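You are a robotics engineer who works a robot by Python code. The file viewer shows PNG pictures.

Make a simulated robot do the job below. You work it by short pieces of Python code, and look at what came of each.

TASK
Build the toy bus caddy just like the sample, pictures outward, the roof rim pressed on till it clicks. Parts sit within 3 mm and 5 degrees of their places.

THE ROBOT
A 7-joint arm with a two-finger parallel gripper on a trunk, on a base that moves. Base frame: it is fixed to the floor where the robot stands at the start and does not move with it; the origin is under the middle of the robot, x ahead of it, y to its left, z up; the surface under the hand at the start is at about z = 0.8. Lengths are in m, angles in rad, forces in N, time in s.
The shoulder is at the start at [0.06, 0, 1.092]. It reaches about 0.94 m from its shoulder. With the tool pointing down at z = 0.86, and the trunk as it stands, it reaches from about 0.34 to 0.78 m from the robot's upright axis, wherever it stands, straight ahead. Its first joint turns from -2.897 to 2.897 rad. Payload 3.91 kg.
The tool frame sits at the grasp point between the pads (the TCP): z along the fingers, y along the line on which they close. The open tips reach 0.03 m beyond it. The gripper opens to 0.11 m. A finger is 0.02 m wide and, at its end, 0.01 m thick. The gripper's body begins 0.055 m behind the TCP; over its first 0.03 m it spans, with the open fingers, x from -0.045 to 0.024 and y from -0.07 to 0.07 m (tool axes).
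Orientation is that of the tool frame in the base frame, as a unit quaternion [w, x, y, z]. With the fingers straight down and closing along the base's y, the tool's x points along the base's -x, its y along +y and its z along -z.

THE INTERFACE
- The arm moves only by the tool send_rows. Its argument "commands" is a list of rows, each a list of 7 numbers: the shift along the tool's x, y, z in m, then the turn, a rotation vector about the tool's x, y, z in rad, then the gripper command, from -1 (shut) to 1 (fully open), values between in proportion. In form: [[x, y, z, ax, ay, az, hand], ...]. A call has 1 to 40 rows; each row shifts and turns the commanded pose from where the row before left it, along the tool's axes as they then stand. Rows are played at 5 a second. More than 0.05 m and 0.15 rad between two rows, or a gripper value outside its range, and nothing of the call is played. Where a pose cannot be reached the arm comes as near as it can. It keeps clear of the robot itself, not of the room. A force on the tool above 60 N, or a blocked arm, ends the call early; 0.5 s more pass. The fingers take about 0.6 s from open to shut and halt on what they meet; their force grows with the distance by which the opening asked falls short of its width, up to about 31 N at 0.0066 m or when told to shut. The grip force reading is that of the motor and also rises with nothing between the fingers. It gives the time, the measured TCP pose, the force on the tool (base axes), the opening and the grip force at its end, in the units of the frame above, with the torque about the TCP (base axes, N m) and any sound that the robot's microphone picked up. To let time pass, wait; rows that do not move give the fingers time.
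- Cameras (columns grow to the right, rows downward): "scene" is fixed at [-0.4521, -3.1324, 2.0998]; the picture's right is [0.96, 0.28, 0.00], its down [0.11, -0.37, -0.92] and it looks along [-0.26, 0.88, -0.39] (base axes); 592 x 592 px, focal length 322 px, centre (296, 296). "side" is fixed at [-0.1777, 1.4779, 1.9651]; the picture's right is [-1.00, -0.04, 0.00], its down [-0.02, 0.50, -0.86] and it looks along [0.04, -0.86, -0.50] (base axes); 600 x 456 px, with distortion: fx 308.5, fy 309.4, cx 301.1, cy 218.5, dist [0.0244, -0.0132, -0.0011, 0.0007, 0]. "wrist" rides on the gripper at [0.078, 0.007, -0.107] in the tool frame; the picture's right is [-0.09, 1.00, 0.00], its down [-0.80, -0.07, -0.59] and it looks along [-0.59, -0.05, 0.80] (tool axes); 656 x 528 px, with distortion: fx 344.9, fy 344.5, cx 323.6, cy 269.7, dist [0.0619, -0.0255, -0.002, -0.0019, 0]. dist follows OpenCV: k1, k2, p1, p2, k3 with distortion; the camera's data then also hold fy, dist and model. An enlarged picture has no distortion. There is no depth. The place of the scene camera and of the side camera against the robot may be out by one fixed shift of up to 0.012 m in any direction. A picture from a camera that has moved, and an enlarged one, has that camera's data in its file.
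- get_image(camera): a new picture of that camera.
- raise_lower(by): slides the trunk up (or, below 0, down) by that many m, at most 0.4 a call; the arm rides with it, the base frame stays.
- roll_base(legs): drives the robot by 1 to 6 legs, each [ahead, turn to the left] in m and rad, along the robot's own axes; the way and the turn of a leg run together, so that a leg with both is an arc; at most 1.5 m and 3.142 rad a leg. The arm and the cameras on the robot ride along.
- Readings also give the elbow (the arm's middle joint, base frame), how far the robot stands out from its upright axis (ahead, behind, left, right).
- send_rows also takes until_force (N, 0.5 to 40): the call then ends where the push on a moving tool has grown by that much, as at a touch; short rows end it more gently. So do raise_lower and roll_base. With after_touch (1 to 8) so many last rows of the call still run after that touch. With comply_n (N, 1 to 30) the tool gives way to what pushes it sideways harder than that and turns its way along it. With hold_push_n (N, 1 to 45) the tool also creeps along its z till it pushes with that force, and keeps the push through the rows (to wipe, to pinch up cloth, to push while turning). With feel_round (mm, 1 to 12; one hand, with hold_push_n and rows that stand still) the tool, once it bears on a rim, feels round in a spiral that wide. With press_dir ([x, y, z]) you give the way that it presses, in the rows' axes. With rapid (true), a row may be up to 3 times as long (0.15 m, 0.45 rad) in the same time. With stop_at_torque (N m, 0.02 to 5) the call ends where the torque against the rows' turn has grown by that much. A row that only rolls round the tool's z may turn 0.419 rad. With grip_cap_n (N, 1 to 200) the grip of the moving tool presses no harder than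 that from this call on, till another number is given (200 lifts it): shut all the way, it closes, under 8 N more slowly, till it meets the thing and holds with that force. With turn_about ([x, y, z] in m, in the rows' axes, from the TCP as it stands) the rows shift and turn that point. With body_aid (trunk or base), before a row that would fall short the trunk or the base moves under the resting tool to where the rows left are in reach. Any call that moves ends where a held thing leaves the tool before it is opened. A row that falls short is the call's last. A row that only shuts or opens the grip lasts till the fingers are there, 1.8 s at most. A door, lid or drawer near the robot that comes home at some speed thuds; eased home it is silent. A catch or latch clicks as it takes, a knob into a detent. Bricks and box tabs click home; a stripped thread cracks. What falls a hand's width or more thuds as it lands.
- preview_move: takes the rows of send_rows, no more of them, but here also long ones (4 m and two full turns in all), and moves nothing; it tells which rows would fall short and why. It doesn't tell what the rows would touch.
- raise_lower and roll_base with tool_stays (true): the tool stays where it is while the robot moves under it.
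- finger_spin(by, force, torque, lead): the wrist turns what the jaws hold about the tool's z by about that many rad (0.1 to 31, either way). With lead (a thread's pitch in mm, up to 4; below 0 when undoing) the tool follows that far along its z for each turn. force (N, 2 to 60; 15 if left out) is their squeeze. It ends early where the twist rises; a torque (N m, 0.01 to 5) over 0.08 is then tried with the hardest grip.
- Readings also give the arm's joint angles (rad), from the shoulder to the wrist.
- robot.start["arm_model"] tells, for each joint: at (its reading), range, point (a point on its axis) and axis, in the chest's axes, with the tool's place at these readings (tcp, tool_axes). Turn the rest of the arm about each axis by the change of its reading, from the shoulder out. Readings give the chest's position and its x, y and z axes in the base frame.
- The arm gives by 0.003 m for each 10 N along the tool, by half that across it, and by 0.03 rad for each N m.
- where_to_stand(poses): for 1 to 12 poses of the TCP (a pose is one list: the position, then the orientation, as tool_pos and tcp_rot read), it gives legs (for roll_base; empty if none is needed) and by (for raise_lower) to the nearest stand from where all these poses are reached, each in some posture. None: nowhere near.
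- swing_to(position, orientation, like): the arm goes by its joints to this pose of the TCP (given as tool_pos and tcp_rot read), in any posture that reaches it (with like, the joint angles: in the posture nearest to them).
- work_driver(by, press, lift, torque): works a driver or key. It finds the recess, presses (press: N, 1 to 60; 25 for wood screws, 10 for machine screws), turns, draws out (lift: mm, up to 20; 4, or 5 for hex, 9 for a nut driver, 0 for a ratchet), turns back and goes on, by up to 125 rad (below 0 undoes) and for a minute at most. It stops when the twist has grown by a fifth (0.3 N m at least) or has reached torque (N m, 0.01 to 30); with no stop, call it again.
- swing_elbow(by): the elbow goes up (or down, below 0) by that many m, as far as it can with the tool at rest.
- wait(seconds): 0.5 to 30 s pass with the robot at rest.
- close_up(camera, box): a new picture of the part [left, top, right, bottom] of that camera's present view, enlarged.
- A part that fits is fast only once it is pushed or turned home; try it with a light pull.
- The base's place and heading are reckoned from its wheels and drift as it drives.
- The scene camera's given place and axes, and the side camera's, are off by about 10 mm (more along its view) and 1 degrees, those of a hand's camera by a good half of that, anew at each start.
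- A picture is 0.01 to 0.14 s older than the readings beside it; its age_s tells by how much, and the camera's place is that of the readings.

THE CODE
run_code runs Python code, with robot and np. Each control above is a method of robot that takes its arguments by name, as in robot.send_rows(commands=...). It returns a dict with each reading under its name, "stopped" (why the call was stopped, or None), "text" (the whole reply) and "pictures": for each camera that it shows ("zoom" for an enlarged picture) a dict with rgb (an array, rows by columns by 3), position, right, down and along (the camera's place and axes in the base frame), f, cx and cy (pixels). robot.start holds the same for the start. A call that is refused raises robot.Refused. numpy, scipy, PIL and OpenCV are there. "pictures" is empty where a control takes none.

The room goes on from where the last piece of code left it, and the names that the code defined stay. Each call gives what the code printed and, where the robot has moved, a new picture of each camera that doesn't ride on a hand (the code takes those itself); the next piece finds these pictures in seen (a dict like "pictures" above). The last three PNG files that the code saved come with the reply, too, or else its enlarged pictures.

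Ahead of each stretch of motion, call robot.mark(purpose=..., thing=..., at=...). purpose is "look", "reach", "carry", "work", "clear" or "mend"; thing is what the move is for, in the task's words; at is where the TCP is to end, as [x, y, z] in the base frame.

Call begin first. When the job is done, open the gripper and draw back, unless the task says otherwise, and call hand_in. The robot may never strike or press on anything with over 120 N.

Request:
begin()

```text
The code runs in /workdir/runs/start0.
t: 0.0
tool_pos: [0.4426, -0.1743, 1.0792]
tcp_rot: [0.0, 0.0, 1.0, 0.0]
contact_force: [0.0, 0.0, -0.8]
torque: [-0.01, 0.01, -0.02]
grip_width: 0.1098
gripper_force: 0.0
joint angles: [0.326, 0.204, -0.115, 1.984, 0.028, 0.955, -0.456]
elbow: [0.1668, -0.0417, 1.4554]
trunk travel left (down, up): [-0.537, 0.073]
robot x, y, heading: [-0.0024, 0.0019, -0.001]
stands out: [0.5, 0.25, 0.258, 0.258]
chest position: [-0.0007, -0.0012, 1.0917]
chest axes: [[1.0, 0.0, 0.0], [0.0, 1.0, 0.0], [0.0, 0.0, 1.0]]
at 0 s; pictures: scene, side
```

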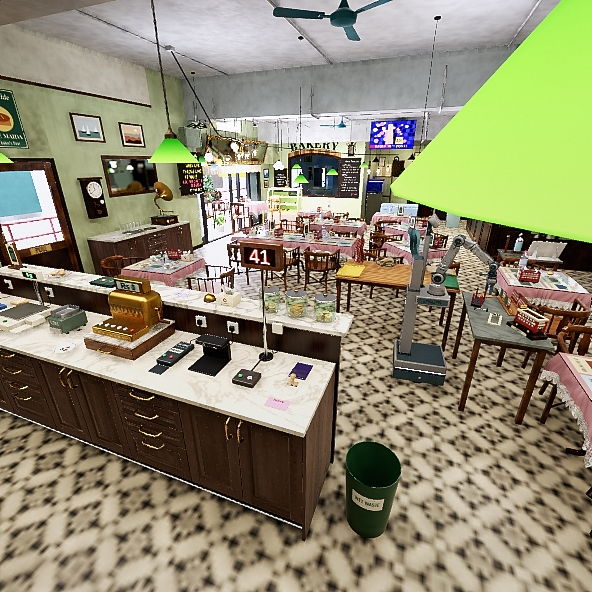

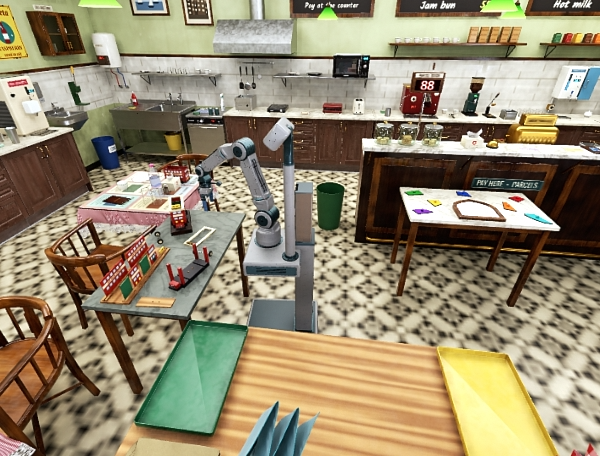

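```python
from PIL import Image
import json
print({k:(v if k not in('pictures','text') else '...') for k,v in robot.start.items()})
def save(p,name,scale=1):
    im=Image.fromarray(np.asarray(p['rgb']).astype(np.uint8))
    if scale!=1: im=im.resize((int(im.width*scale),int(im.height*scale)),Image.LANCZOS)
    im.save(name)
def info(p): return {k:v for k,v in p.items() if k!='rgb'}
r=robot.close_up(camera='side',box=[80,180,250,330]); zs=r['pictures']['zoom']; save(zs,'a.png'); print(info(zs), zs['rgb'].shape)
r=robot.close_up(camera='scene',box=[450,270,570,370]); zc=r['pictures']['zoom']; save(zc,'b.png'); print(info(zc))
r=robot.get_image(camera='wrist'); w0=r['pictures']['wrist']; save(w0,'c.png'); print(info(w0))
```

```text
{'stopped': None, 'text': '...', 't': 0.0, 'tool_pos': [0.4426, -0.1743, 1.0792], 'tcp_rot': [0.0, 0.0, 1.0, 0.0], 'contact_force': [0.0, 0.0, -0.8], 'torque': [-0.01, 0.01, -0.02], 'grip_width': 0.1098, 'gripper_force': 0.0, 'joint angles': [0.326, 0.204, -0.115, 1.984, 0.028, 0.955, -0.456], 'elbow': [0.1668, -0.0417, 1.4554], 'trunk travel left (down, up)': [-0.537, 0.073], 'robot x, y, heading': [-0.0024, 0.0019, -0.001], 'stands out': [0.5, 0.25, 0.258, 0.258], 'chest position': [-0.0007, -0.0012, 1.0917], 'chest axes': [[1.0, 0.0, 0.0], [0.0, 1.0, 0.0], [0.0, 0.0, 1.0]], 'pictures': '...', 'arm_model': {'at': [0.32603, 0.20455, -0.11589, 1.98409, 0.02862, 0.95452, -0.45623], 'range': [[-2.86234, 2.86234], [-1.46608, 2.05949], [-2.56563, 2.56563], [0.03491, 2.56563], [-2.86234, 2.86234], [-2.00713, 2.00713], [-3.00197, 3.00197]], 'point': [[0.06, 0.0, -0.1599], [0.06, 0.0, 0.0001], [0.0819, -0.0074, 0.1117], [0.1665, -0.0407, 0.3645], [0.2686, -0.0896, 0.3306], [0.443, -0.1751, 0.193], [0.443, -0.1751, 0.123]], 'axis': [[0.0, 0.0, -1.0], [0.3204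, 0.9473, 0.0], [0.1924, -0.0651, 0.9792], [0.4254, 0.9047, -0.0234], [0.7326, -0.3595, -0.578], [0.4405, 0.8978, 0.0], [0.0, 0.0, -1.0]], 'slides': [False, False, False, False, False, False, False], 'tcp': [0.443, -0.1751, -0.012], 'tool_axes': [[-1.0, 0.0, 0.0], [0.0, 1.0, 0.0], [0.0, 0.0, -1.0]]}}
{'position': array([-0.1777,  1.4779,  1.9651]), 'right': array([-0.9991, -0.0425,  0.    ]), 'down': array([-0.0214,  0.5023, -0.8644]), 'along': array([ 0.0368, -0.8637, -0.5027]), 'f': 936.8, 'cx': 710.5, 'cy': 116.2, 'age_s': 0.049} (453, 600, 3)
{'position': array([-0.4521, -3.1324,  2.0998]), 'right': array([0.9601, 0.2798, 0.    ]), 'down': array([ 0.1087, -0.3729, -0.9215]), 'along': array([-0.2578,  0.8847, -0.3884]), 'f': 1587.2, 'cx': -759.7, 'cy': 177.6, 'age_s': 0.023}
{'position': array([ 0.3667, -0.1671,  1.187 ]), 'right': array([ 8.770e-02,  9.961e-01, -8.000e-04]), 'down': array([ 0.801 , -0.0701,  0.5945]), 'along': array([ 0.5921, -0.0528, -0.8041]), 'f': 344.9, 'cx': 323.6, 'cy': 269.7, 'fy': 344.5, 'dist': array([ 0.0619, -0.0255, -0.002 , -0.0019,  0.    ]), 'model': 'radial', 'age_s': 0.016}
at 0 s; pictures: a.png, b.png, c.png
```

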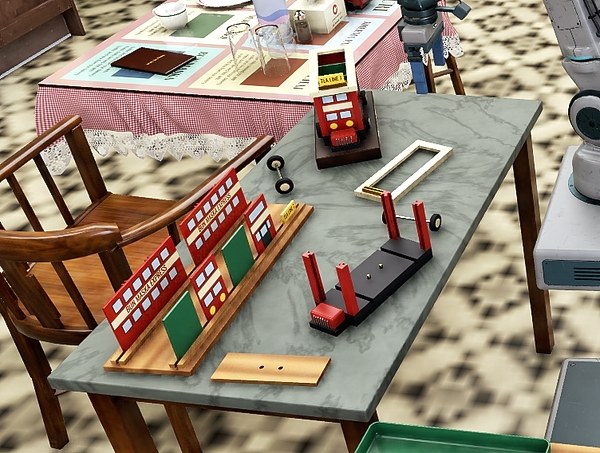

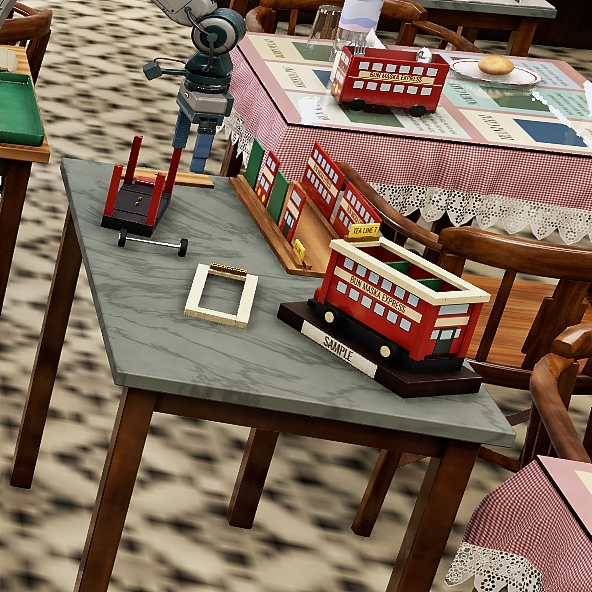

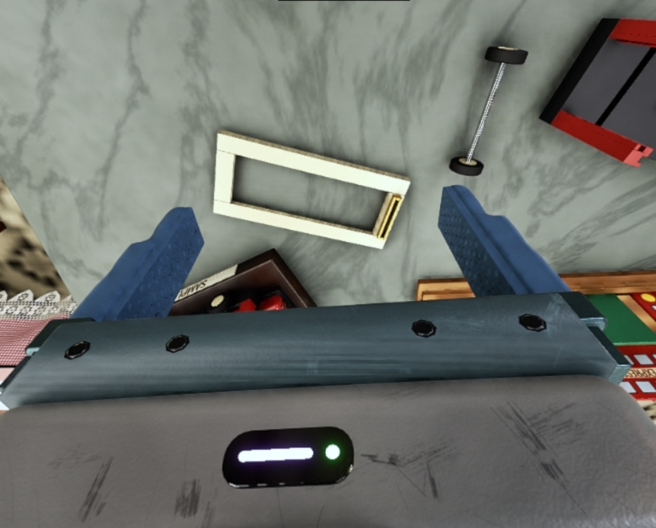

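```python
def cu(cam,box,name=None,scale=1):
    r=robot.close_up(camera=cam,box=box); z=r['pictures']['zoom']
    if name: save(z,name,scale)
    return z
z1=cu('side',[95,230,180,310],'a.png',1.6); print(info(z1), z1['rgb'].shape)
z2=cu('side',[155,235,220,300],'b.png',1.6); print(info(z2))
z3=cu('side',[150,185,220,255],'c.png',1.6); print(info(z3))
```

```text
{'position': array([-0.1777,  1.4779,  1.9651]), 'right': array([-0.9991, -0.0425,  0.    ]), 'down': array([-0.0214,  0.5023, -0.8644]), 'along': array([ 0.0368, -0.8637, -0.5027]), 'f': 1759.7, 'cx': 1227.8, 'cy': -65.8, 'age_s': 0.049} (453, 600, 3)
{'position': array([-0.1777,  1.4779,  1.9651]), 'right': array([-0.9991, -0.0425,  0.    ]), 'down': array([-0.0214,  0.5023, -0.8644]), 'along': array([ 0.0368, -0.8637, -0.5027]), 'f': 2161.9, 'cx': 1093.5, 'cy': -115.5, 'age_s': 0.049}
{'position': array([-0.1777,  1.4779,  1.9651]), 'right': array([-0.9991, -0.0425,  0.    ]), 'down': array([-0.0214,  0.5023, -0.8644]), 'along': array([ 0.0368, -0.8637, -0.5027]), 'f': 2005.6, 'cx': 1052.3, 'cy': 216.7, 'age_s': 0.049}
at 0 s; pictures: a.png, b.png, c.png
```

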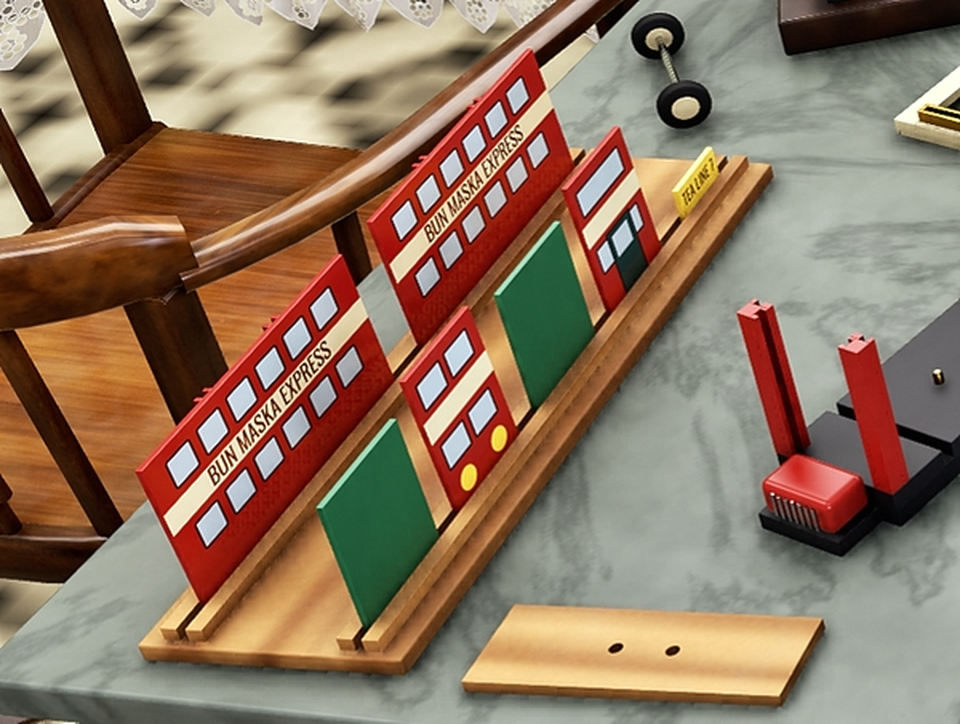

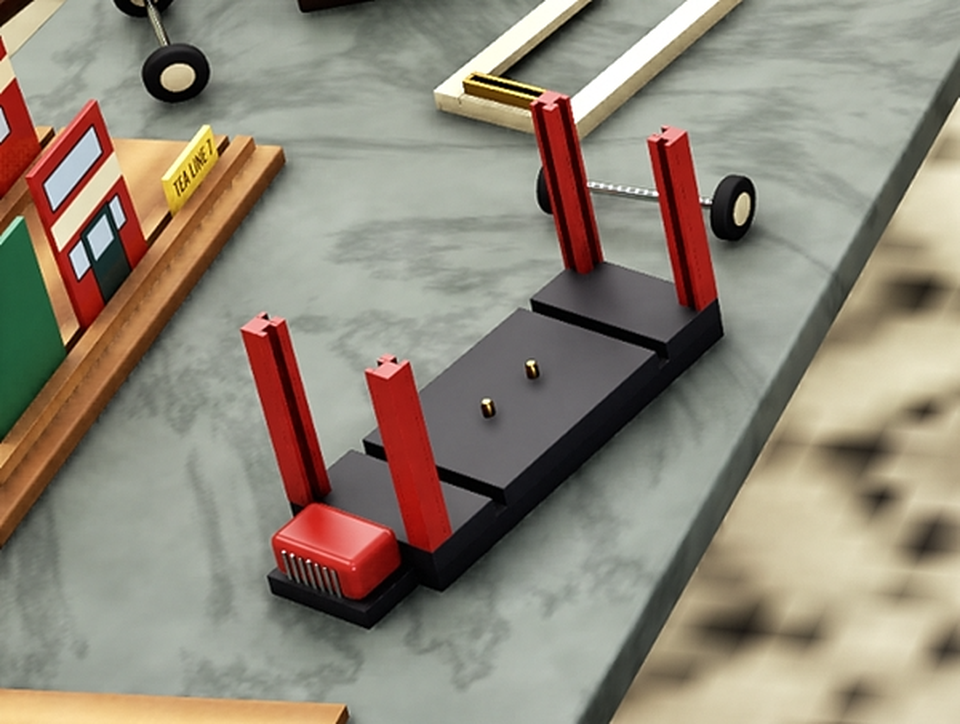

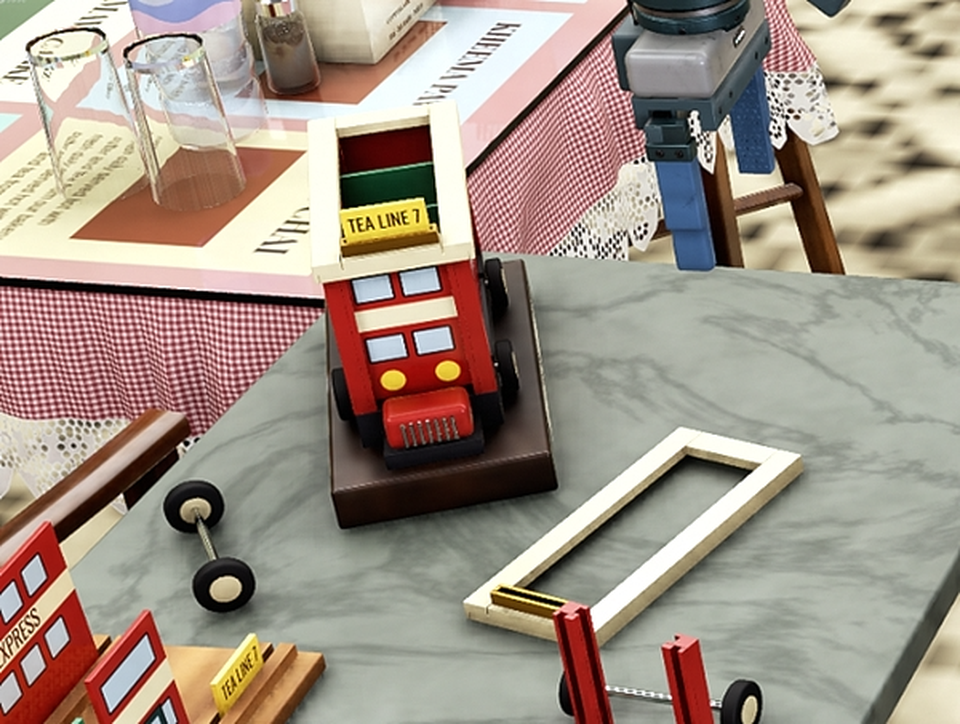

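```python
z4=cu('scene',[502,302,552,347],'a.png',1.6); print(info(z4), z4['rgb'].shape)
z5=cu('scene',[488,283,533,323],'b.png',1.6); print(info(z5))
z6=cu('scene',[460,285,505,330],'c.png',1.6); print(info(z6))
```

```text
{'position': array([-0.4521, -3.1324,  2.0998]), 'right': array([0.9601, 0.2798, 0.    ]), 'down': array([ 0.1087, -0.3729, -0.9215]), 'along': array([-0.2578,  0.8847, -0.3884]), 'f': 3809.3, 'cx': -2439.0, 'cy': -41.4, 'age_s': 0.023} (592, 592, 3)
{'position': array([-0.4521, -3.1324,  2.0998]), 'right': array([0.9601, 0.2798, 0.    ]), 'down': array([ 0.1087, -0.3729, -0.9215]), 'along': array([-0.2578,  0.8847, -0.3884]), 'f': 4232.6, 'cx': -2525.9, 'cy': 203.9, 'age_s': 0.023}
{'position': array([-0.4521, -3.1324,  2.0998]), 'right': array([0.9601, 0.2798, 0.    ]), 'down': array([ 0.1087, -0.3729, -0.9215]), 'along': array([-0.2578,  0.8847, -0.3884]), 'f': 4232.6, 'cx': -2157.5, 'cy': 144.7, 'age_s': 0.023}
at 0 s; pictures: a.png, b.png, c.png
```

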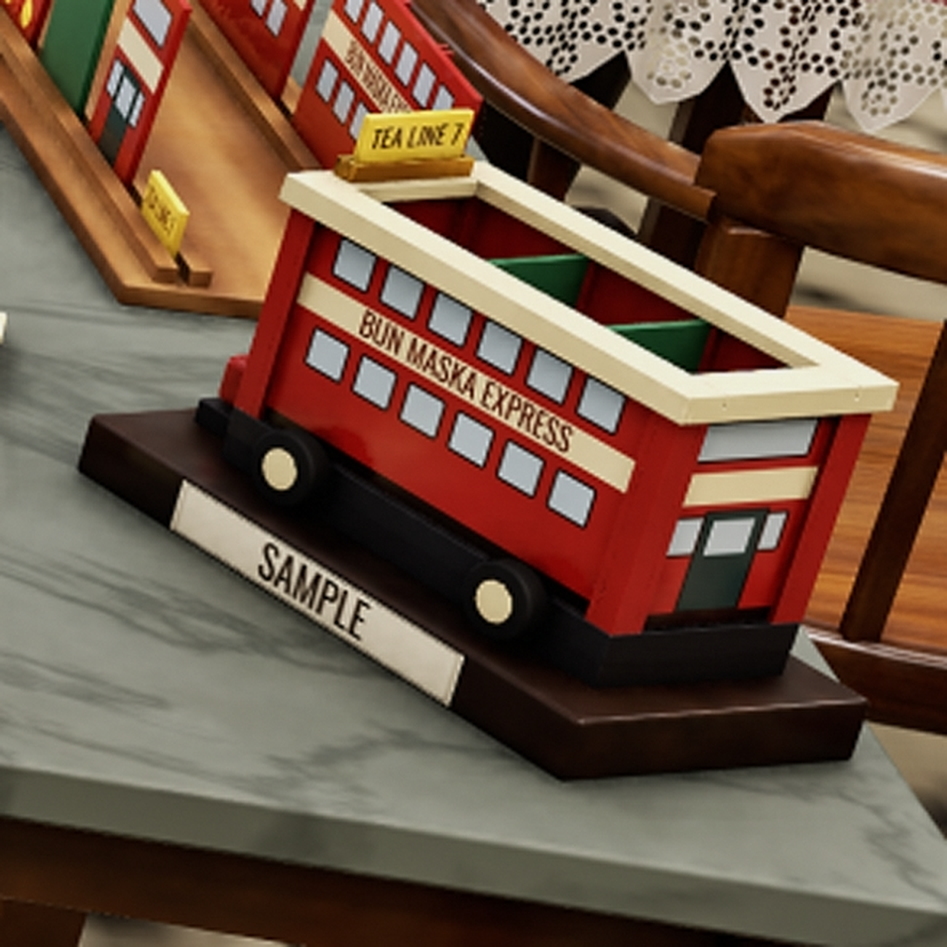

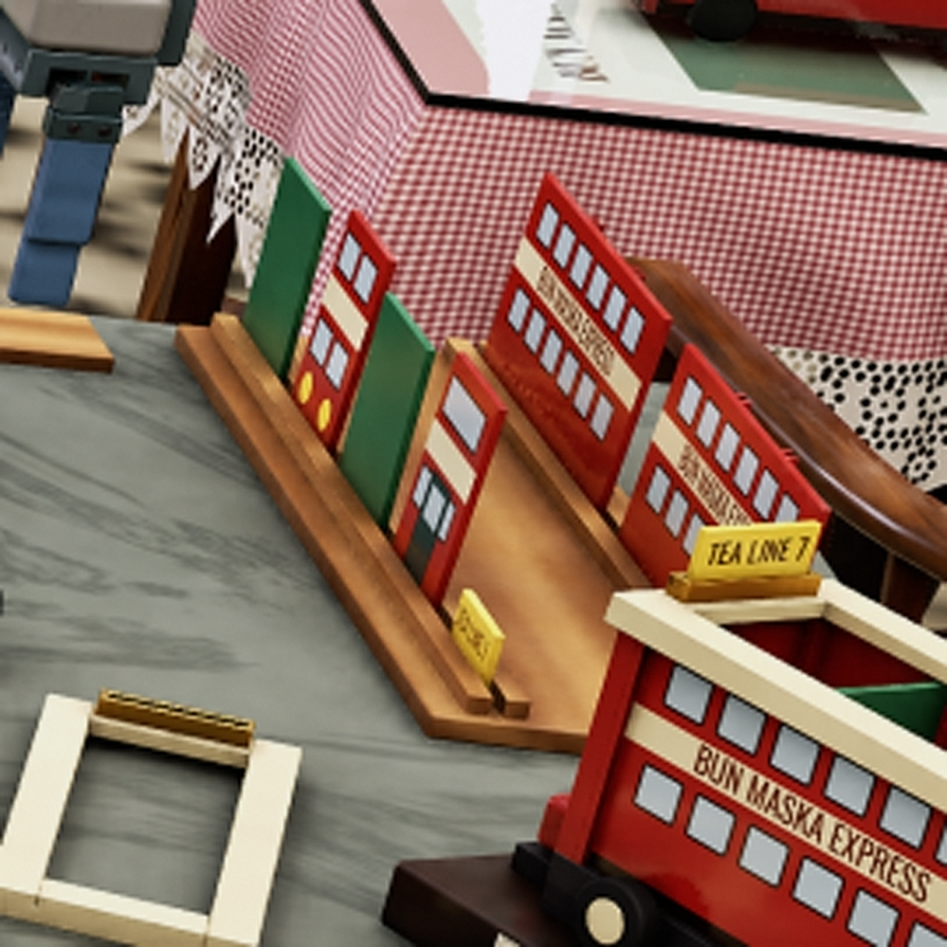

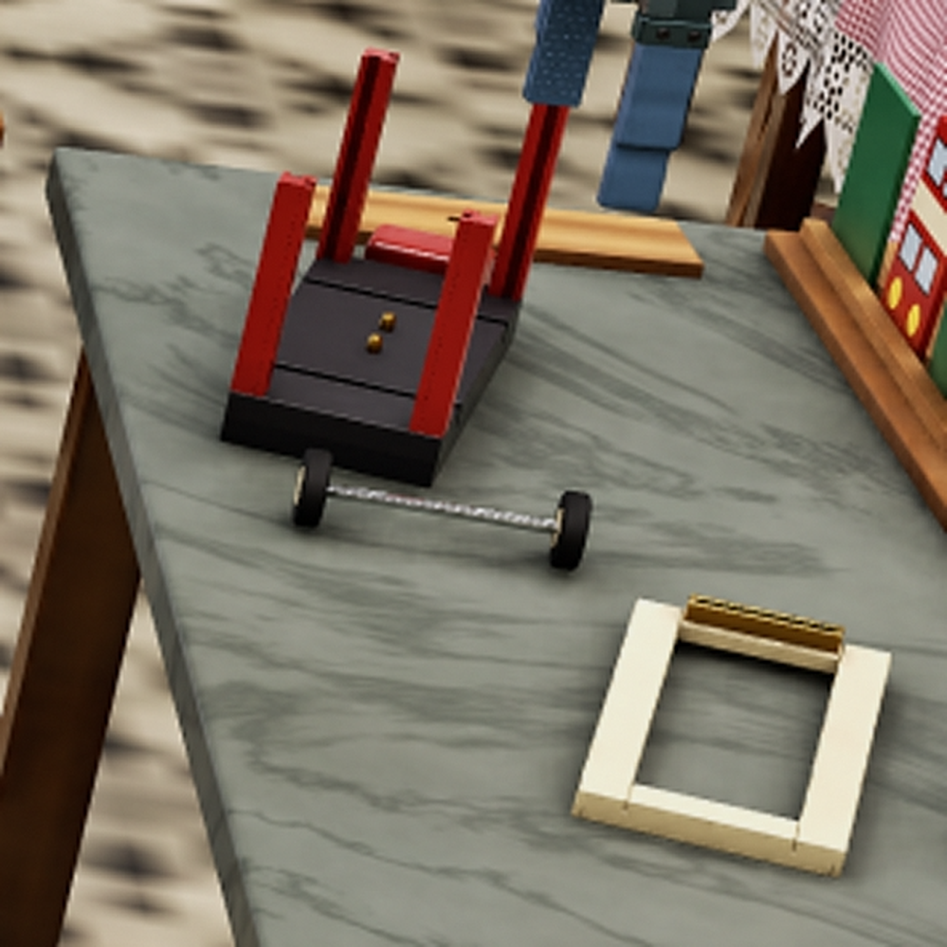

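```python
import time, cv2, os
from scipy.spatial.transform import Rotation as Rot
from scipy.optimize import least_squares
t0=time.time()
wz1=cu('wrist',[436,0,656,180],'a.png',1.5); print(info(wz1),wz1['rgb'].shape)
wz2=cu('wrist',[200,100,420,277],'b.png',1.5); print(info(wz2))
wz3=cu('wrist',[330,165,440,255],'c.png',1.5); print(info(wz3))
print(time.time()-t0)
```

```text
{'position': array([ 0.3667, -0.1671,  1.187 ]), 'right': array([ 8.770e-02,  9.961e-01, -8.000e-04]), 'down': array([ 0.801 , -0.0701,  0.5945]), 'along': array([ 0.5921, -0.0528, -0.8041]), 'f': 1040.1, 'cx': -323.0, 'cy': 787.6, 'age_s': 0.016} (527, 656, 3)
{'position': array([ 0.3667, -0.1671,  1.187 ]), 'right': array([ 8.770e-02,  9.961e-01, -8.000e-04]), 'down': array([ 0.801 , -0.0701,  0.5945]), 'along': array([ 0.5921, -0.0528, -0.8041]), 'f': 1035.2, 'cx': 367.4, 'cy': 503.4, 'age_s': 0.016}
{'position': array([ 0.3667, -0.1671,  1.187 ]), 'right': array([ 8.770e-02,  9.961e-01, -8.000e-04]), 'down': array([ 0.801 , -0.0701,  0.5945]), 'along': array([ 0.5921, -0.0528, -0.8041]), 'f': 2032.1, 'cx': -32.1, 'cy': 613.2, 'age_s': 0.016}
5.116292953491211
at 0 s; pictures: a.png, b.png, c.png
```

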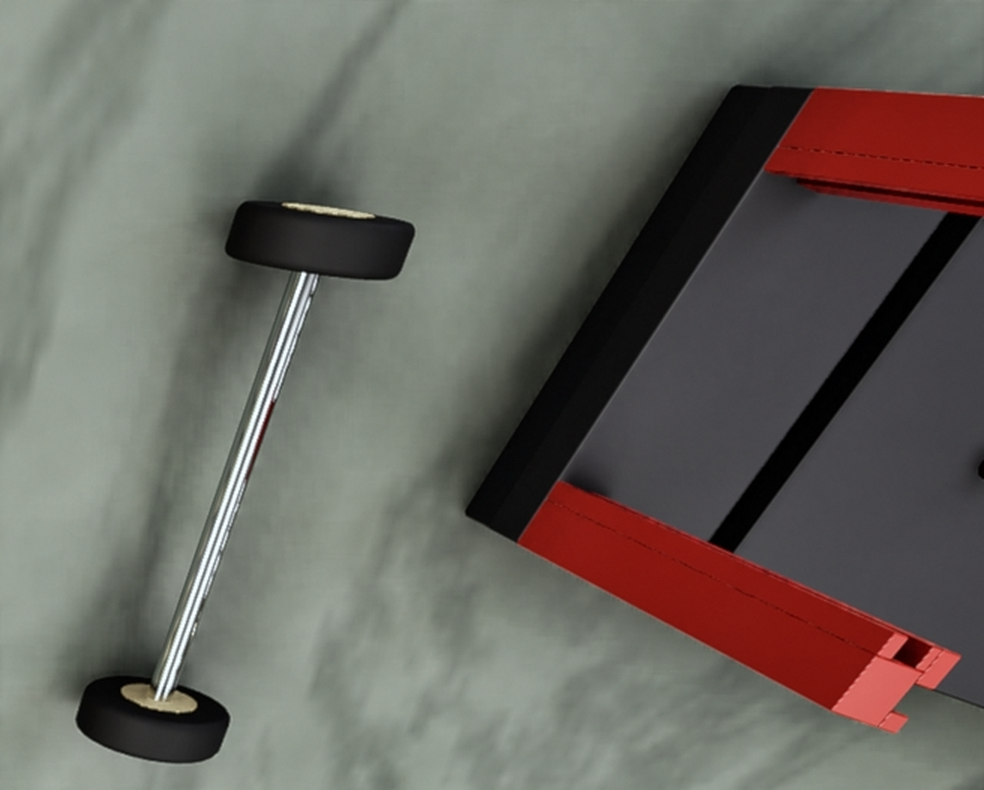

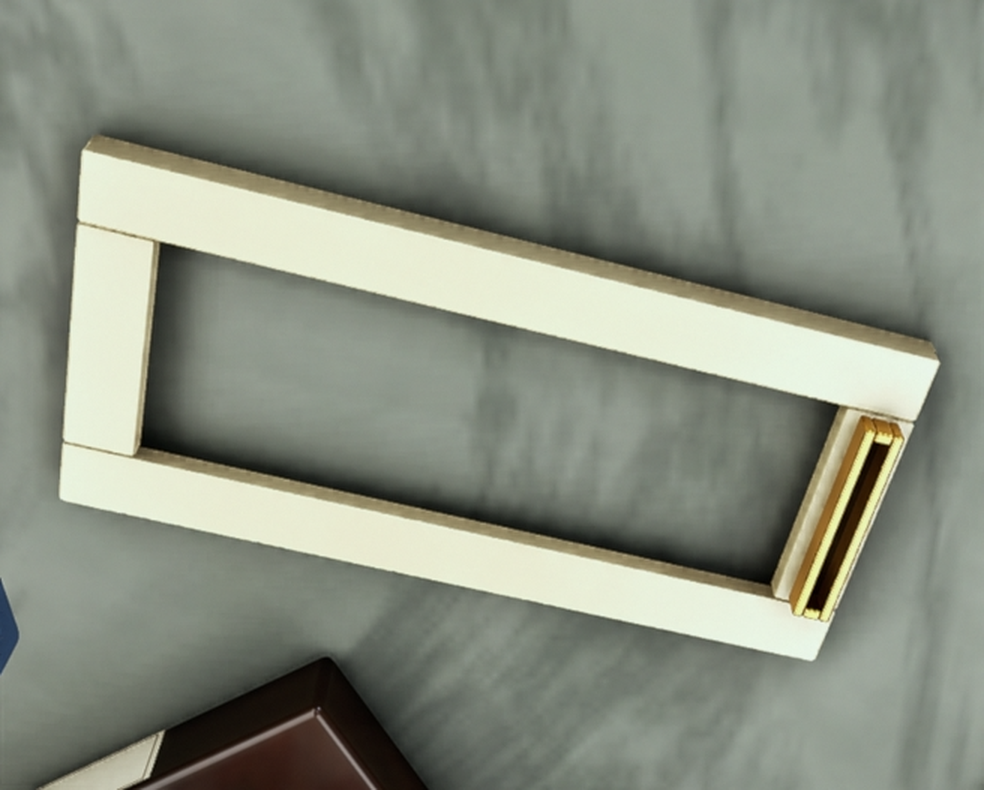

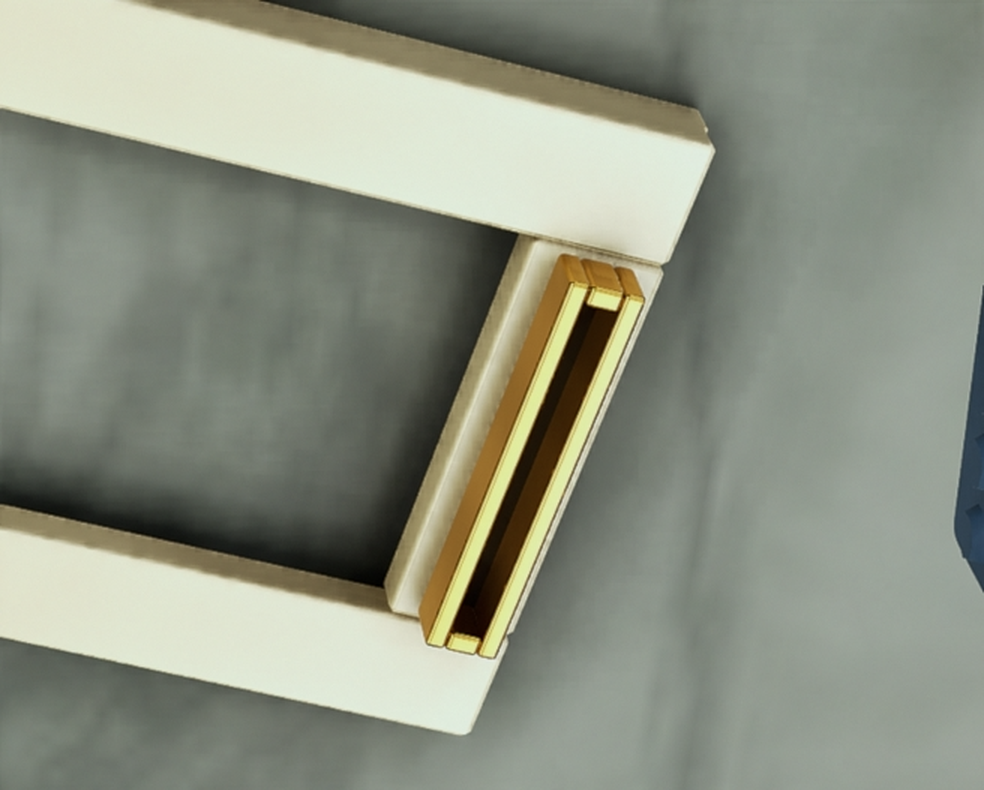

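```python
np.set_printoptions(precision=4,suppress=True,linewidth=160)
def camR(p):
    M=np.stack([p['right'],p['down'],p['along']],1); U,_,Vt=np.linalg.svd(M); return U@Vt
def ray(p,u,v,s=1):
    u=(u+0.5)/s-0.5 if s!=1 else u; v=(v+0.5)/s-0.5 if s!=1 else v
    if 'dist' in p:
        K=np.array([[p['f'],0,p['cx']],[0,p['fy'],p['cy']],[0,0,1]])
        x,y=cv2.undistortPoints(np.array([[[u,v]]],float),K,np.array(p['dist'],float)).ravel()
    else: x=(u-p['cx'])/p['f']; y=(v-p['cy'])/p['f']
    d=camR(p)@np.array([x,y,1]); return np.array(p['position']),d/np.linalg.norm(d)
def onz(p,u,v,z,s=1):
    o,d=ray(p,u,v,s); return o+d*(z-o[2])/d[2]
def tri(rays):
    A=np.zeros((3,3));b=np.zeros(3)
    for o,d in rays:
        M=np.eye(3)-np.outer(d,d);A+=M;b+=M@o
    X=np.linalg.solve(A,b); return X,[round(float(np.linalg.norm(np.cross(X-o,d)))*1000,1) for o,d in rays]
# rim top corners
print(tri([ray(wz2,83,151,1.5),ray(z3,803,455,1.6),ray(z6,577,793,1.6)]))
print(tri([ray(wz2,60,498,1.5),ray(z3,681,428,1.6),ray(z6,841,851,1.6)]))
print(tri([ray(wz2,814,660,1.5),ray(z3,464,602,1.6),ray(z6,891,654,1.6)]))
print(tri([ray(wz2,939,362,1.5),ray(z6,639,600,1.6)]))
print('chassis rear bottom')
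print(tri([ray(wz1,734,86,1.5),ray(z2,723,335,1.6),ray(z6,221,440,1.6)]))
print(tri([ray(wz1,465,514,1.5),ray(z6,432,485,1.6)]))
print('post tops')
print(tri([ray(z2,668,135,1.6),ray(z6,297,178,1.6)]))
print(tri([ray(wz1,890,685,1.5),ray(z2,551,101,1.6),ray(z6,479,216,1.6)]))
print(tri([ray(z2,388,368,1.6),ray(z6,381,53,1.6)]))
```

```text
(array([ 0.4611, -0.2891,  0.82  ]), [7.3, 26.2, 21.4])
(array([ 0.55  , -0.3179,  0.8203]), [8.4, 27.9, 20.5])
(array([ 0.6196, -0.1153,  0.8202]), [8.1, 27.5, 19.6])
(array([ 0.5228, -0.0818,  0.8075]), [6.8, 6.8])
chassis rear bottom
(array([0.3994, 0.0732, 0.8077]), [2.2, 24.0, 22.0])
(array([0.4712, 0.0494, 0.7956]), [7.3, 7.3])
post tops
(array([0.4076, 0.0785, 0.9383]), [23.1, 23.1])
(array([0.4751, 0.0501, 0.937 ]), [4.4, 25.1, 21.1])
(array([0.4789, 0.2651, 0.9379]), [22.8, 22.8])
at 0 s; pictures: none, as the robot has not moved
```

```python
z7=cu('side',[180,160,240,220],'a.png',1.6); print(info(z7))
z8=cu('scene',[468,265,513,310],'b.png',1.6); print(info(z8))
z9=cu('scene',[380,210,580,430],'c.png',1.6); print(info(z9))
print(robot.get_image(camera='wrist')['text'])
```

```text
{'position': array([-0.1777,  1.4779,  1.9651]), 'right': array([-0.9991, -0.0425,  0.    ]), 'down': array([-0.0214,  0.5023, -0.8644]), 'along': array([ 0.0368, -0.8637, -0.5027]), 'f': 2341.3, 'cx': 989.6, 'cy': 441.6, 'age_s': 0.049}
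{'position': array([-0.4521, -3.1324,  2.0998]), 'right': array([0.9601, 0.2798, 0.    ]), 'down': array([ 0.1087, -0.3729, -0.9215]), 'along': array([-0.2578,  0.8847, -0.3884]), 'f': 4232.6, 'cx': -2262.8, 'cy': 407.8, 'age_s': 0.023}
{'position': array([-0.4521, -3.1324,  2.0998]), 'right': array([0.9601, 0.2798, 0.    ]), 'down': array([ 0.1087, -0.3729, -0.9215]), 'along': array([-0.2578,  0.8847, -0.3884]), 'f': 865.8, 'cx': -199.1, 'cy': 231.4, 'age_s': 0.023}
taken
at 0 s; pictures: a.png, b.png, c.png
```

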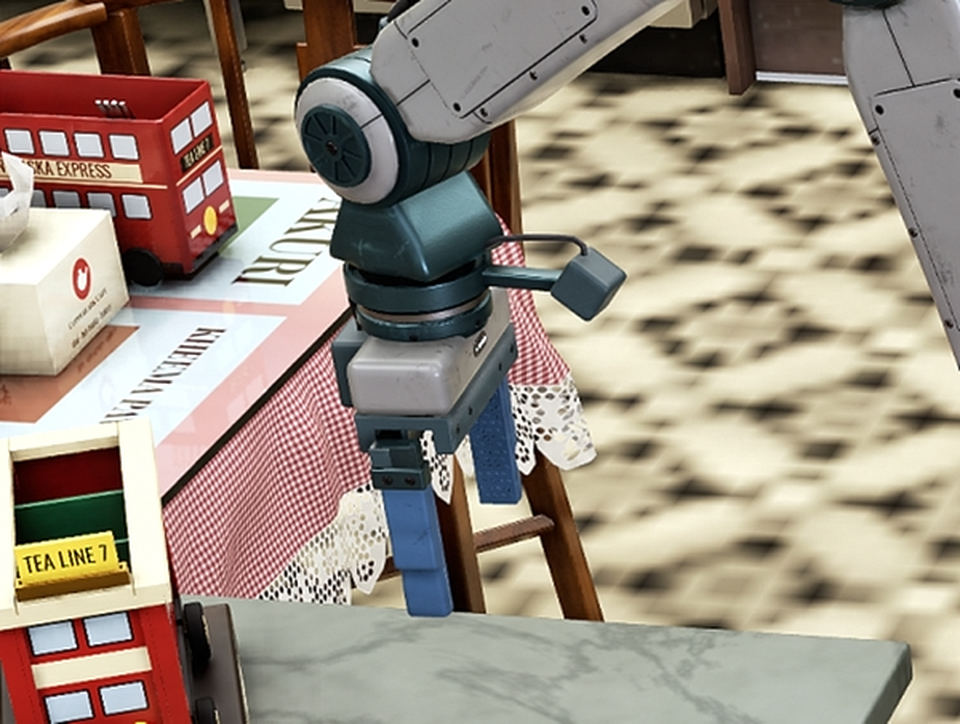

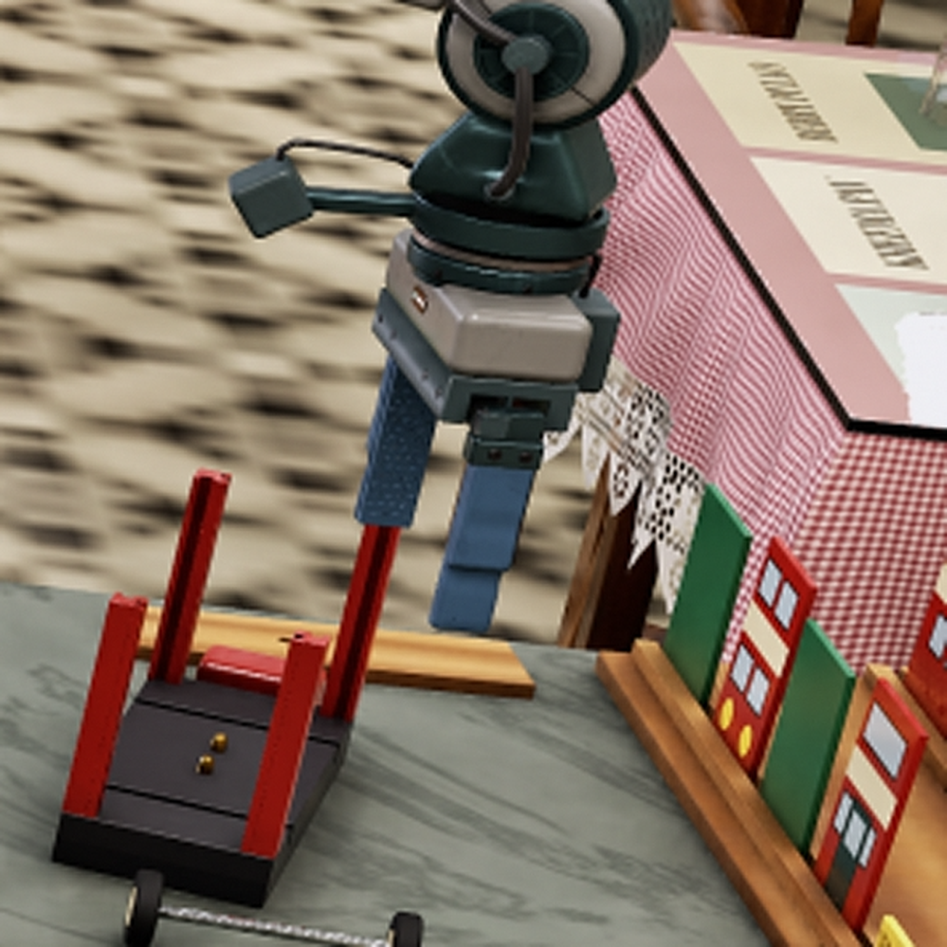

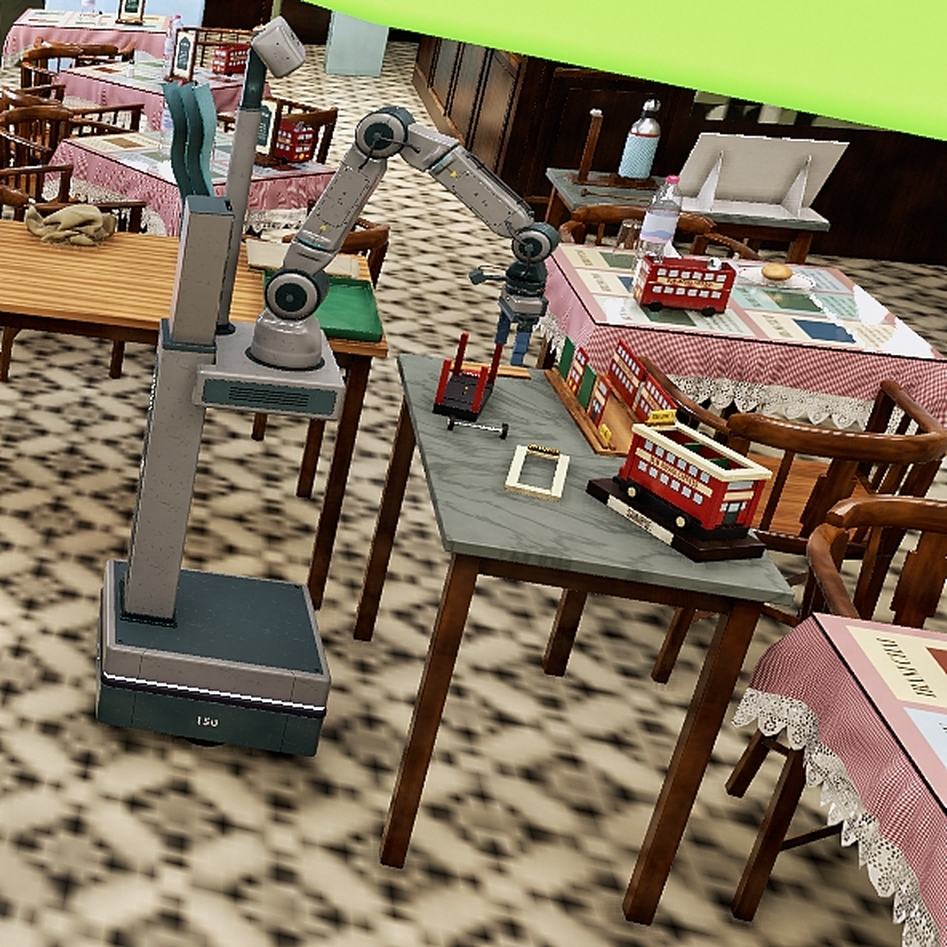

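```python
wf1=cu('wrist',[60,190,230,327],'a.png',1.5); print(info(wf1))
wf2=cu('wrist',[420,170,590,307],'b.png',1.5); print(info(wf2))
r=robot.close_up(camera='wrist',box=[400,200,656,406]); print(r.keys(), r['text']); wz4=r['pictures']['zoom']; save(wz4,'c.png',1.5)
```

```text
{'position': array([ 0.3667, -0.1671,  1.187 ]), 'right': array([ 0.0877,  0.9961, -0.0008]), 'down': array([ 0.801 , -0.0701,  0.5945]), 'along': array([ 0.5921, -0.0528, -0.8041]), 'f': 1336.8, 'cx': 1003.1, 'cy': 306.0, 'age_s': 0.016}
{'position': array([ 0.3667, -0.1671,  1.187 ]), 'right': array([ 0.0877,  0.9961, -0.0008]), 'down': array([ 0.801 , -0.0701,  0.5945]), 'along': array([ 0.5921, -0.0528, -0.8041]), 'f': 1337.6, 'cx': -362.7, 'cy': 382.9, 'age_s': 0.016}
dict_keys(['stopped', 'text', '2.58 times; it has an f, cx and cy of its own', 'pictures']) 2.58 times; it has an f, cx and cy of its own
at 0 s; pictures: a.png, b.png, c.png
```

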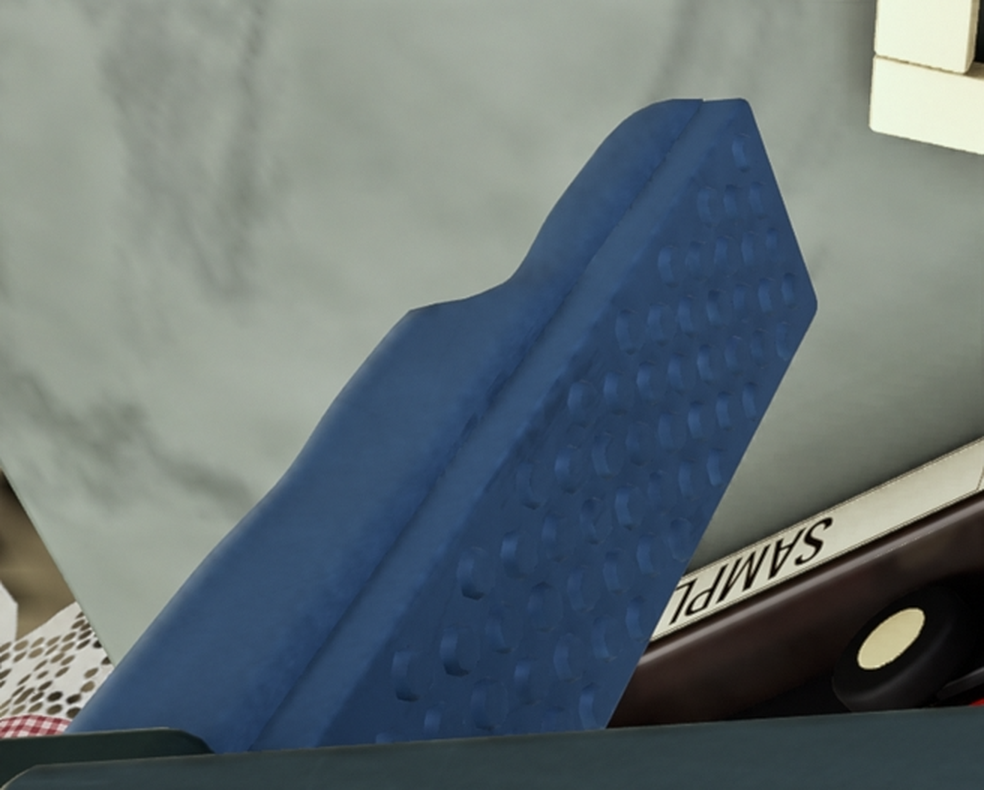

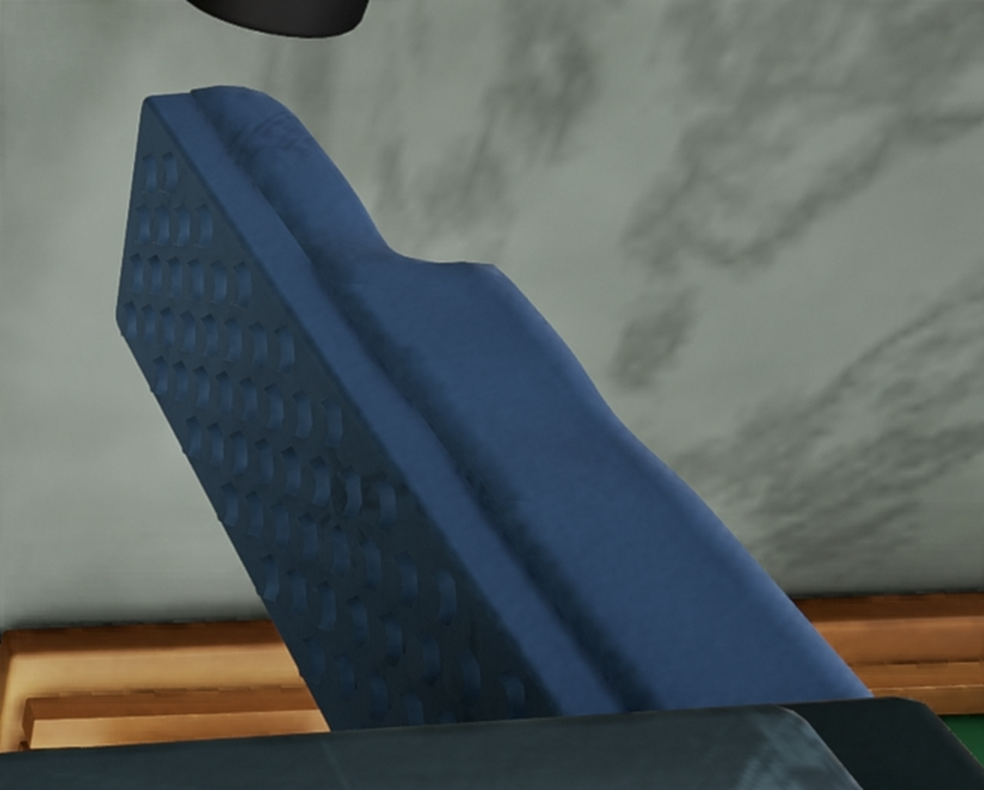

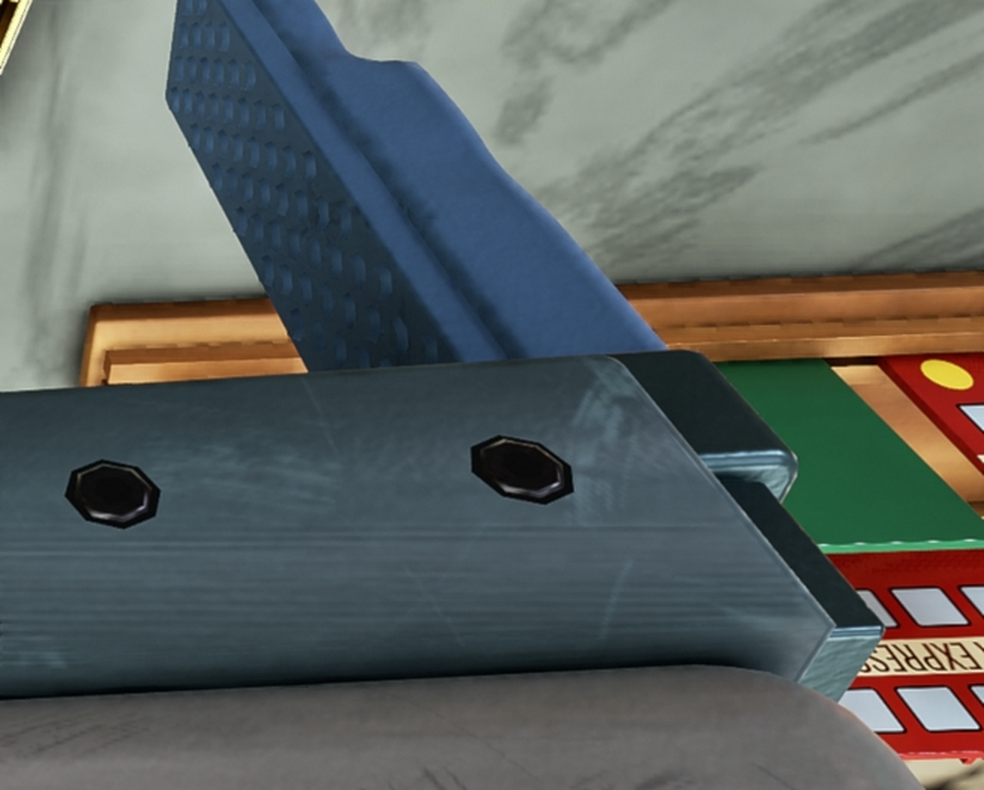

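```python
def nrm(p,u,v,s=1):
    u=u/s;v=v/s
    if 'dist' in p:
        K=np.array([[p['f'],0,p['cx']],[0,p['fy'],p['cy']],[0,0,1]])
        return cv2.undistortPoints(np.array([[[u,v]]],float),K,np.array(p['dist'],float)).ravel()
    return np.array([(u-p['cx'])/p['f'],(v-p['cy'])/p['f']])
def Tm(R,t):
    T=np.eye(4);T[:3,:3]=R;T[:3,3]=t;return T
def qR(q): return Rot.from_quat([q[1],q[2],q[3],q[0]]).as_matrix()
def Rq(R):
    q=Rot.from_matrix(R).as_quat(); return [q[3],q[0],q[1],q[2]]
def Tof(r): return Tm(qR(r['tcp_rot']),r['tool_pos'])
def Tcam(p): return Tm(camR(p),p['position'])
def d6(x): return Tm(Rot.from_rotvec(x[3:6]).as_matrix(),x[:3])
inv=np.linalg.inv
def ap(T,X): X=np.asarray(X,float); return X@T[:3,:3].T+T[:3,3]
T0=Tof(robot.start)
HE0=inv(T0)@Tcam(w0); print(HE0)
HE0[:3,3]=[0.078,0.007,-0.107]
obs=[] # (cam, name, xy)
def O(cam,p,s,**k):
    for n,(u,v) in k.items(): obs.append((cam,n,nrm(p,u,v,s)))
O('w',wz2,1.5,r1=(83,151),r2=(60,498),r3=(814,660),r4=(939,362),pl=(318,710),plb=(327,657))
O('side',z3,1.6,r1=(803,455),r2=(681,428),r3=(464,602),pl=(550,453),plb=(557,488),rk1=(323,654))
O('scene',z6,1.6,r1=(577,793),r2=(841,851),r3=(891,654),r4=(639,600),c1=(221,440),c2=(432,485),p1=(297,178),p2=(479,216),p3=(381,53),tb1=(57,149),rk2=(766,232),g1=(375,338),g2=(388,316),fl1=(703,264))
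O('w',wz1,1.5,c1=(734,86),c2=(465,514),p2=(895,680))
O('side',z2,1.6,c1=(723,335),p1=(668,135),p2=(551,101),p3=(388,368),g1=(531,362),g2=(487,401))
O('w',wz4,1.5,rk1=(92,318))
O('scene',z5,1.6,rk1=(429,722),sA1=(549,173),sA2=(670,317),sB1=(686,344),d1a=(289,157),d1b=(330,209),fa=(354,210),fb=(396,263),d2a=(390,292),d2b=(433,348),ra=(459,352),rb=(504,411),sga=(466,589),sgb=(502,637))
O('side',z1,1.6,rk2=(406,660),sA1=(137,469),sA2=(341,254),sB1=(368,222),sB2=(529,48),d1a=(319,507),d1b=(394,418),fa=(402,381),fb=(467,304),d2a=(496,294),d2b=(558,221),ra=(563,189),rb=(618,126),sga=(674,192),sgb=(710,146),fl1=(513,604))
O('scene',z4,1.6,pl=(94,417),plb=(79,469))
O('side',zs,1,tb1=(368,411),tb2=(542,101),tb3=(48,377))
O('scene',zc,1,tb2=(117,372),tb4=(515,432))
# fingers
O('w',wf1,1.5,fm_p=(747,98),fm_m=(818,305))
O('w',wf2,1.5,fp_p=(144,97),fp_m=(116,319))
O('side',z7,1.6,fm_p=(520,503),fm_m=(480,502))
O('scene',z8,1.6,fp_p=(355,523),fp_m=(411,528))
fing={'fm_p':[0.01,-0.055,0.03],'fm_m':[-0.01,-0.055,0.03],'fp_p':[0.01,0.055,0.03],'fp_m':[-0.01,0.055,0.03]}
from collections import Counter
cnt=Counter(n for _,n,_ in obs); names=[n for n in cnt if cnt[n]>1]
base={'w':T0@HE0,'side':Tcam(zs),'scene':Tcam(zc)}
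def rayT(T,xy):
    d=T[:3,:3]@np.array([xy[0],xy[1],1]); return T[:3,3].copy(),d/np.linalg.norm(d)
X0=[tri([rayT(base[c],xy) for c,n2,xy in obs if n2==n])[0] for n in names]
sig={'w':0.001,'side':0.0006,'scene':0.0004}
def unpack(x):
    C={c:base[c]@d6(x[6*i:6*i+6]) for i,c in enumerate(base)}
    P={n:x[18+3*i:21+3*i] for i,n in enumerate(names)}
    return C,P
def res(x):
    C,P=unpack(x); r=[]
    for c,n,xy in obs:
        if n in P:
            q=ap(inv(C[c]),P[n]); r+=list((q[:2]/q[2]-xy)/sig[c])
    r+=list(x[0:3]/0.004)+list(x[3:6]/0.007)+list(x[6:9]/0.012)+list(x[9:12]/0.015)+list(x[12:15]/0.012)+list(x[15:18]/0.015)
    for n in fing: r+=list((P[n]-ap(T0,fing[n]))/0.0015)
    for grp in (['r1','r2','r3','r4'],['p1','p2','p3'],['c1','c2','plb','tb1','tb2'],['rk1','rk2'],['sA1','sA2','sB1'],['d1a','d1b','d2a','d2b'],['fa','fb','ra','rb']):
        z=np.array([P[n][2] for n in grp]); r+=list((z-z.mean())/0.0005)
    return np.array(r)
sol=least_squares(res,np.r_[np.zeros(18),np.ravel(X0)],loss='soft_l1')
C,P=unpack(sol.x); print(sol.x[:18].reshape(3,6), np.sqrt(np.mean(res(sol.x)**2)))
for n in P: print(n,P[n], ap(inv(T0),P[n]) if n in fing else '')
```

```text
[[-0.0877 -0.801  -0.5921  0.0759]
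 [ 0.9961 -0.0701 -0.0528  0.0072]
 [ 0.0008 -0.5945  0.8041 -0.1078]
 [ 0.      0.      0.      1.    ]]
[[ 0.0026  0.0058 -0.003  -0.0003  0.0005  0.0012]
 [-0.0026  0.0089  0.0065 -0.0069  0.0096 -0.0076]
 [ 0.0078 -0.0157 -0.0037  0.0031  0.0027  0.012 ]] 0.4637333004527255
r1 [ 0.4616 -0.2851  0.8094] 
r2 [ 0.5507 -0.3156  0.8094] 
r3 [ 0.622  -0.11    0.8093] 
r4 [ 0.5328 -0.079   0.8094] 
pl [ 0.616  -0.2543  0.8253] 
plb [ 0.6156 -0.2547  0.7979] 
rk1 [ 0.6874 -0.0573  0.8057] 
c1 [0.3997 0.0852 0.7981] 
c2 [0.4809 0.0527 0.7979] 
p1 [0.4083 0.0883 0.9289] 
p2 [0.4771 0.0605 0.9286] 
p3 [0.4805 0.2718 0.9287] 
tb1 [0.3916 0.4622 0.7975] 
rk2 [0.7023 0.4015 0.8059] 
g1 [0.4723 0.1499 0.8313] 
g2 [0.484  0.1801 0.8311] 
fl1 [0.6649 0.3566 0.8047] 
sA1 [0.8336 0.3737 0.9117] 
sA2 [0.826  0.1851 0.9116] 
sB1 [0.8247 0.1554 0.9116] 
d1a [0.7284 0.3891 0.9041] 
d1b [0.7262 0.3175 0.904 ] 
fa [0.7299 0.2967 0.9119] 
fb [0.7281 0.2279 0.9118] 
d2a [0.7223 0.209  0.9041] 
d2b [0.7196 0.138  0.9041] 
ra [0.7236 0.1174 0.9118] 
rb [0.7213 0.0488 0.9117] 
sga [0.7147 0.0192 0.8376] 
sgb [ 0.7135 -0.033   0.8376] 
tb2 [ 0.3074 -0.5324  0.7975] 
fm_p [ 0.4326 -0.23    1.0495] [ 0.01   -0.0557  0.0297]
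fm_m [ 0.452  -0.2303  1.049 ] [-0.0094 -0.056   0.0302]
fp_p [ 0.433  -0.1187  1.0492] [0.0096 0.0556 0.03  ]
fp_m [ 0.4525 -0.1186  1.0485] [-0.0099  0.0557  0.0307]
at 0 s; pictures: none, as the robot has not moved
```

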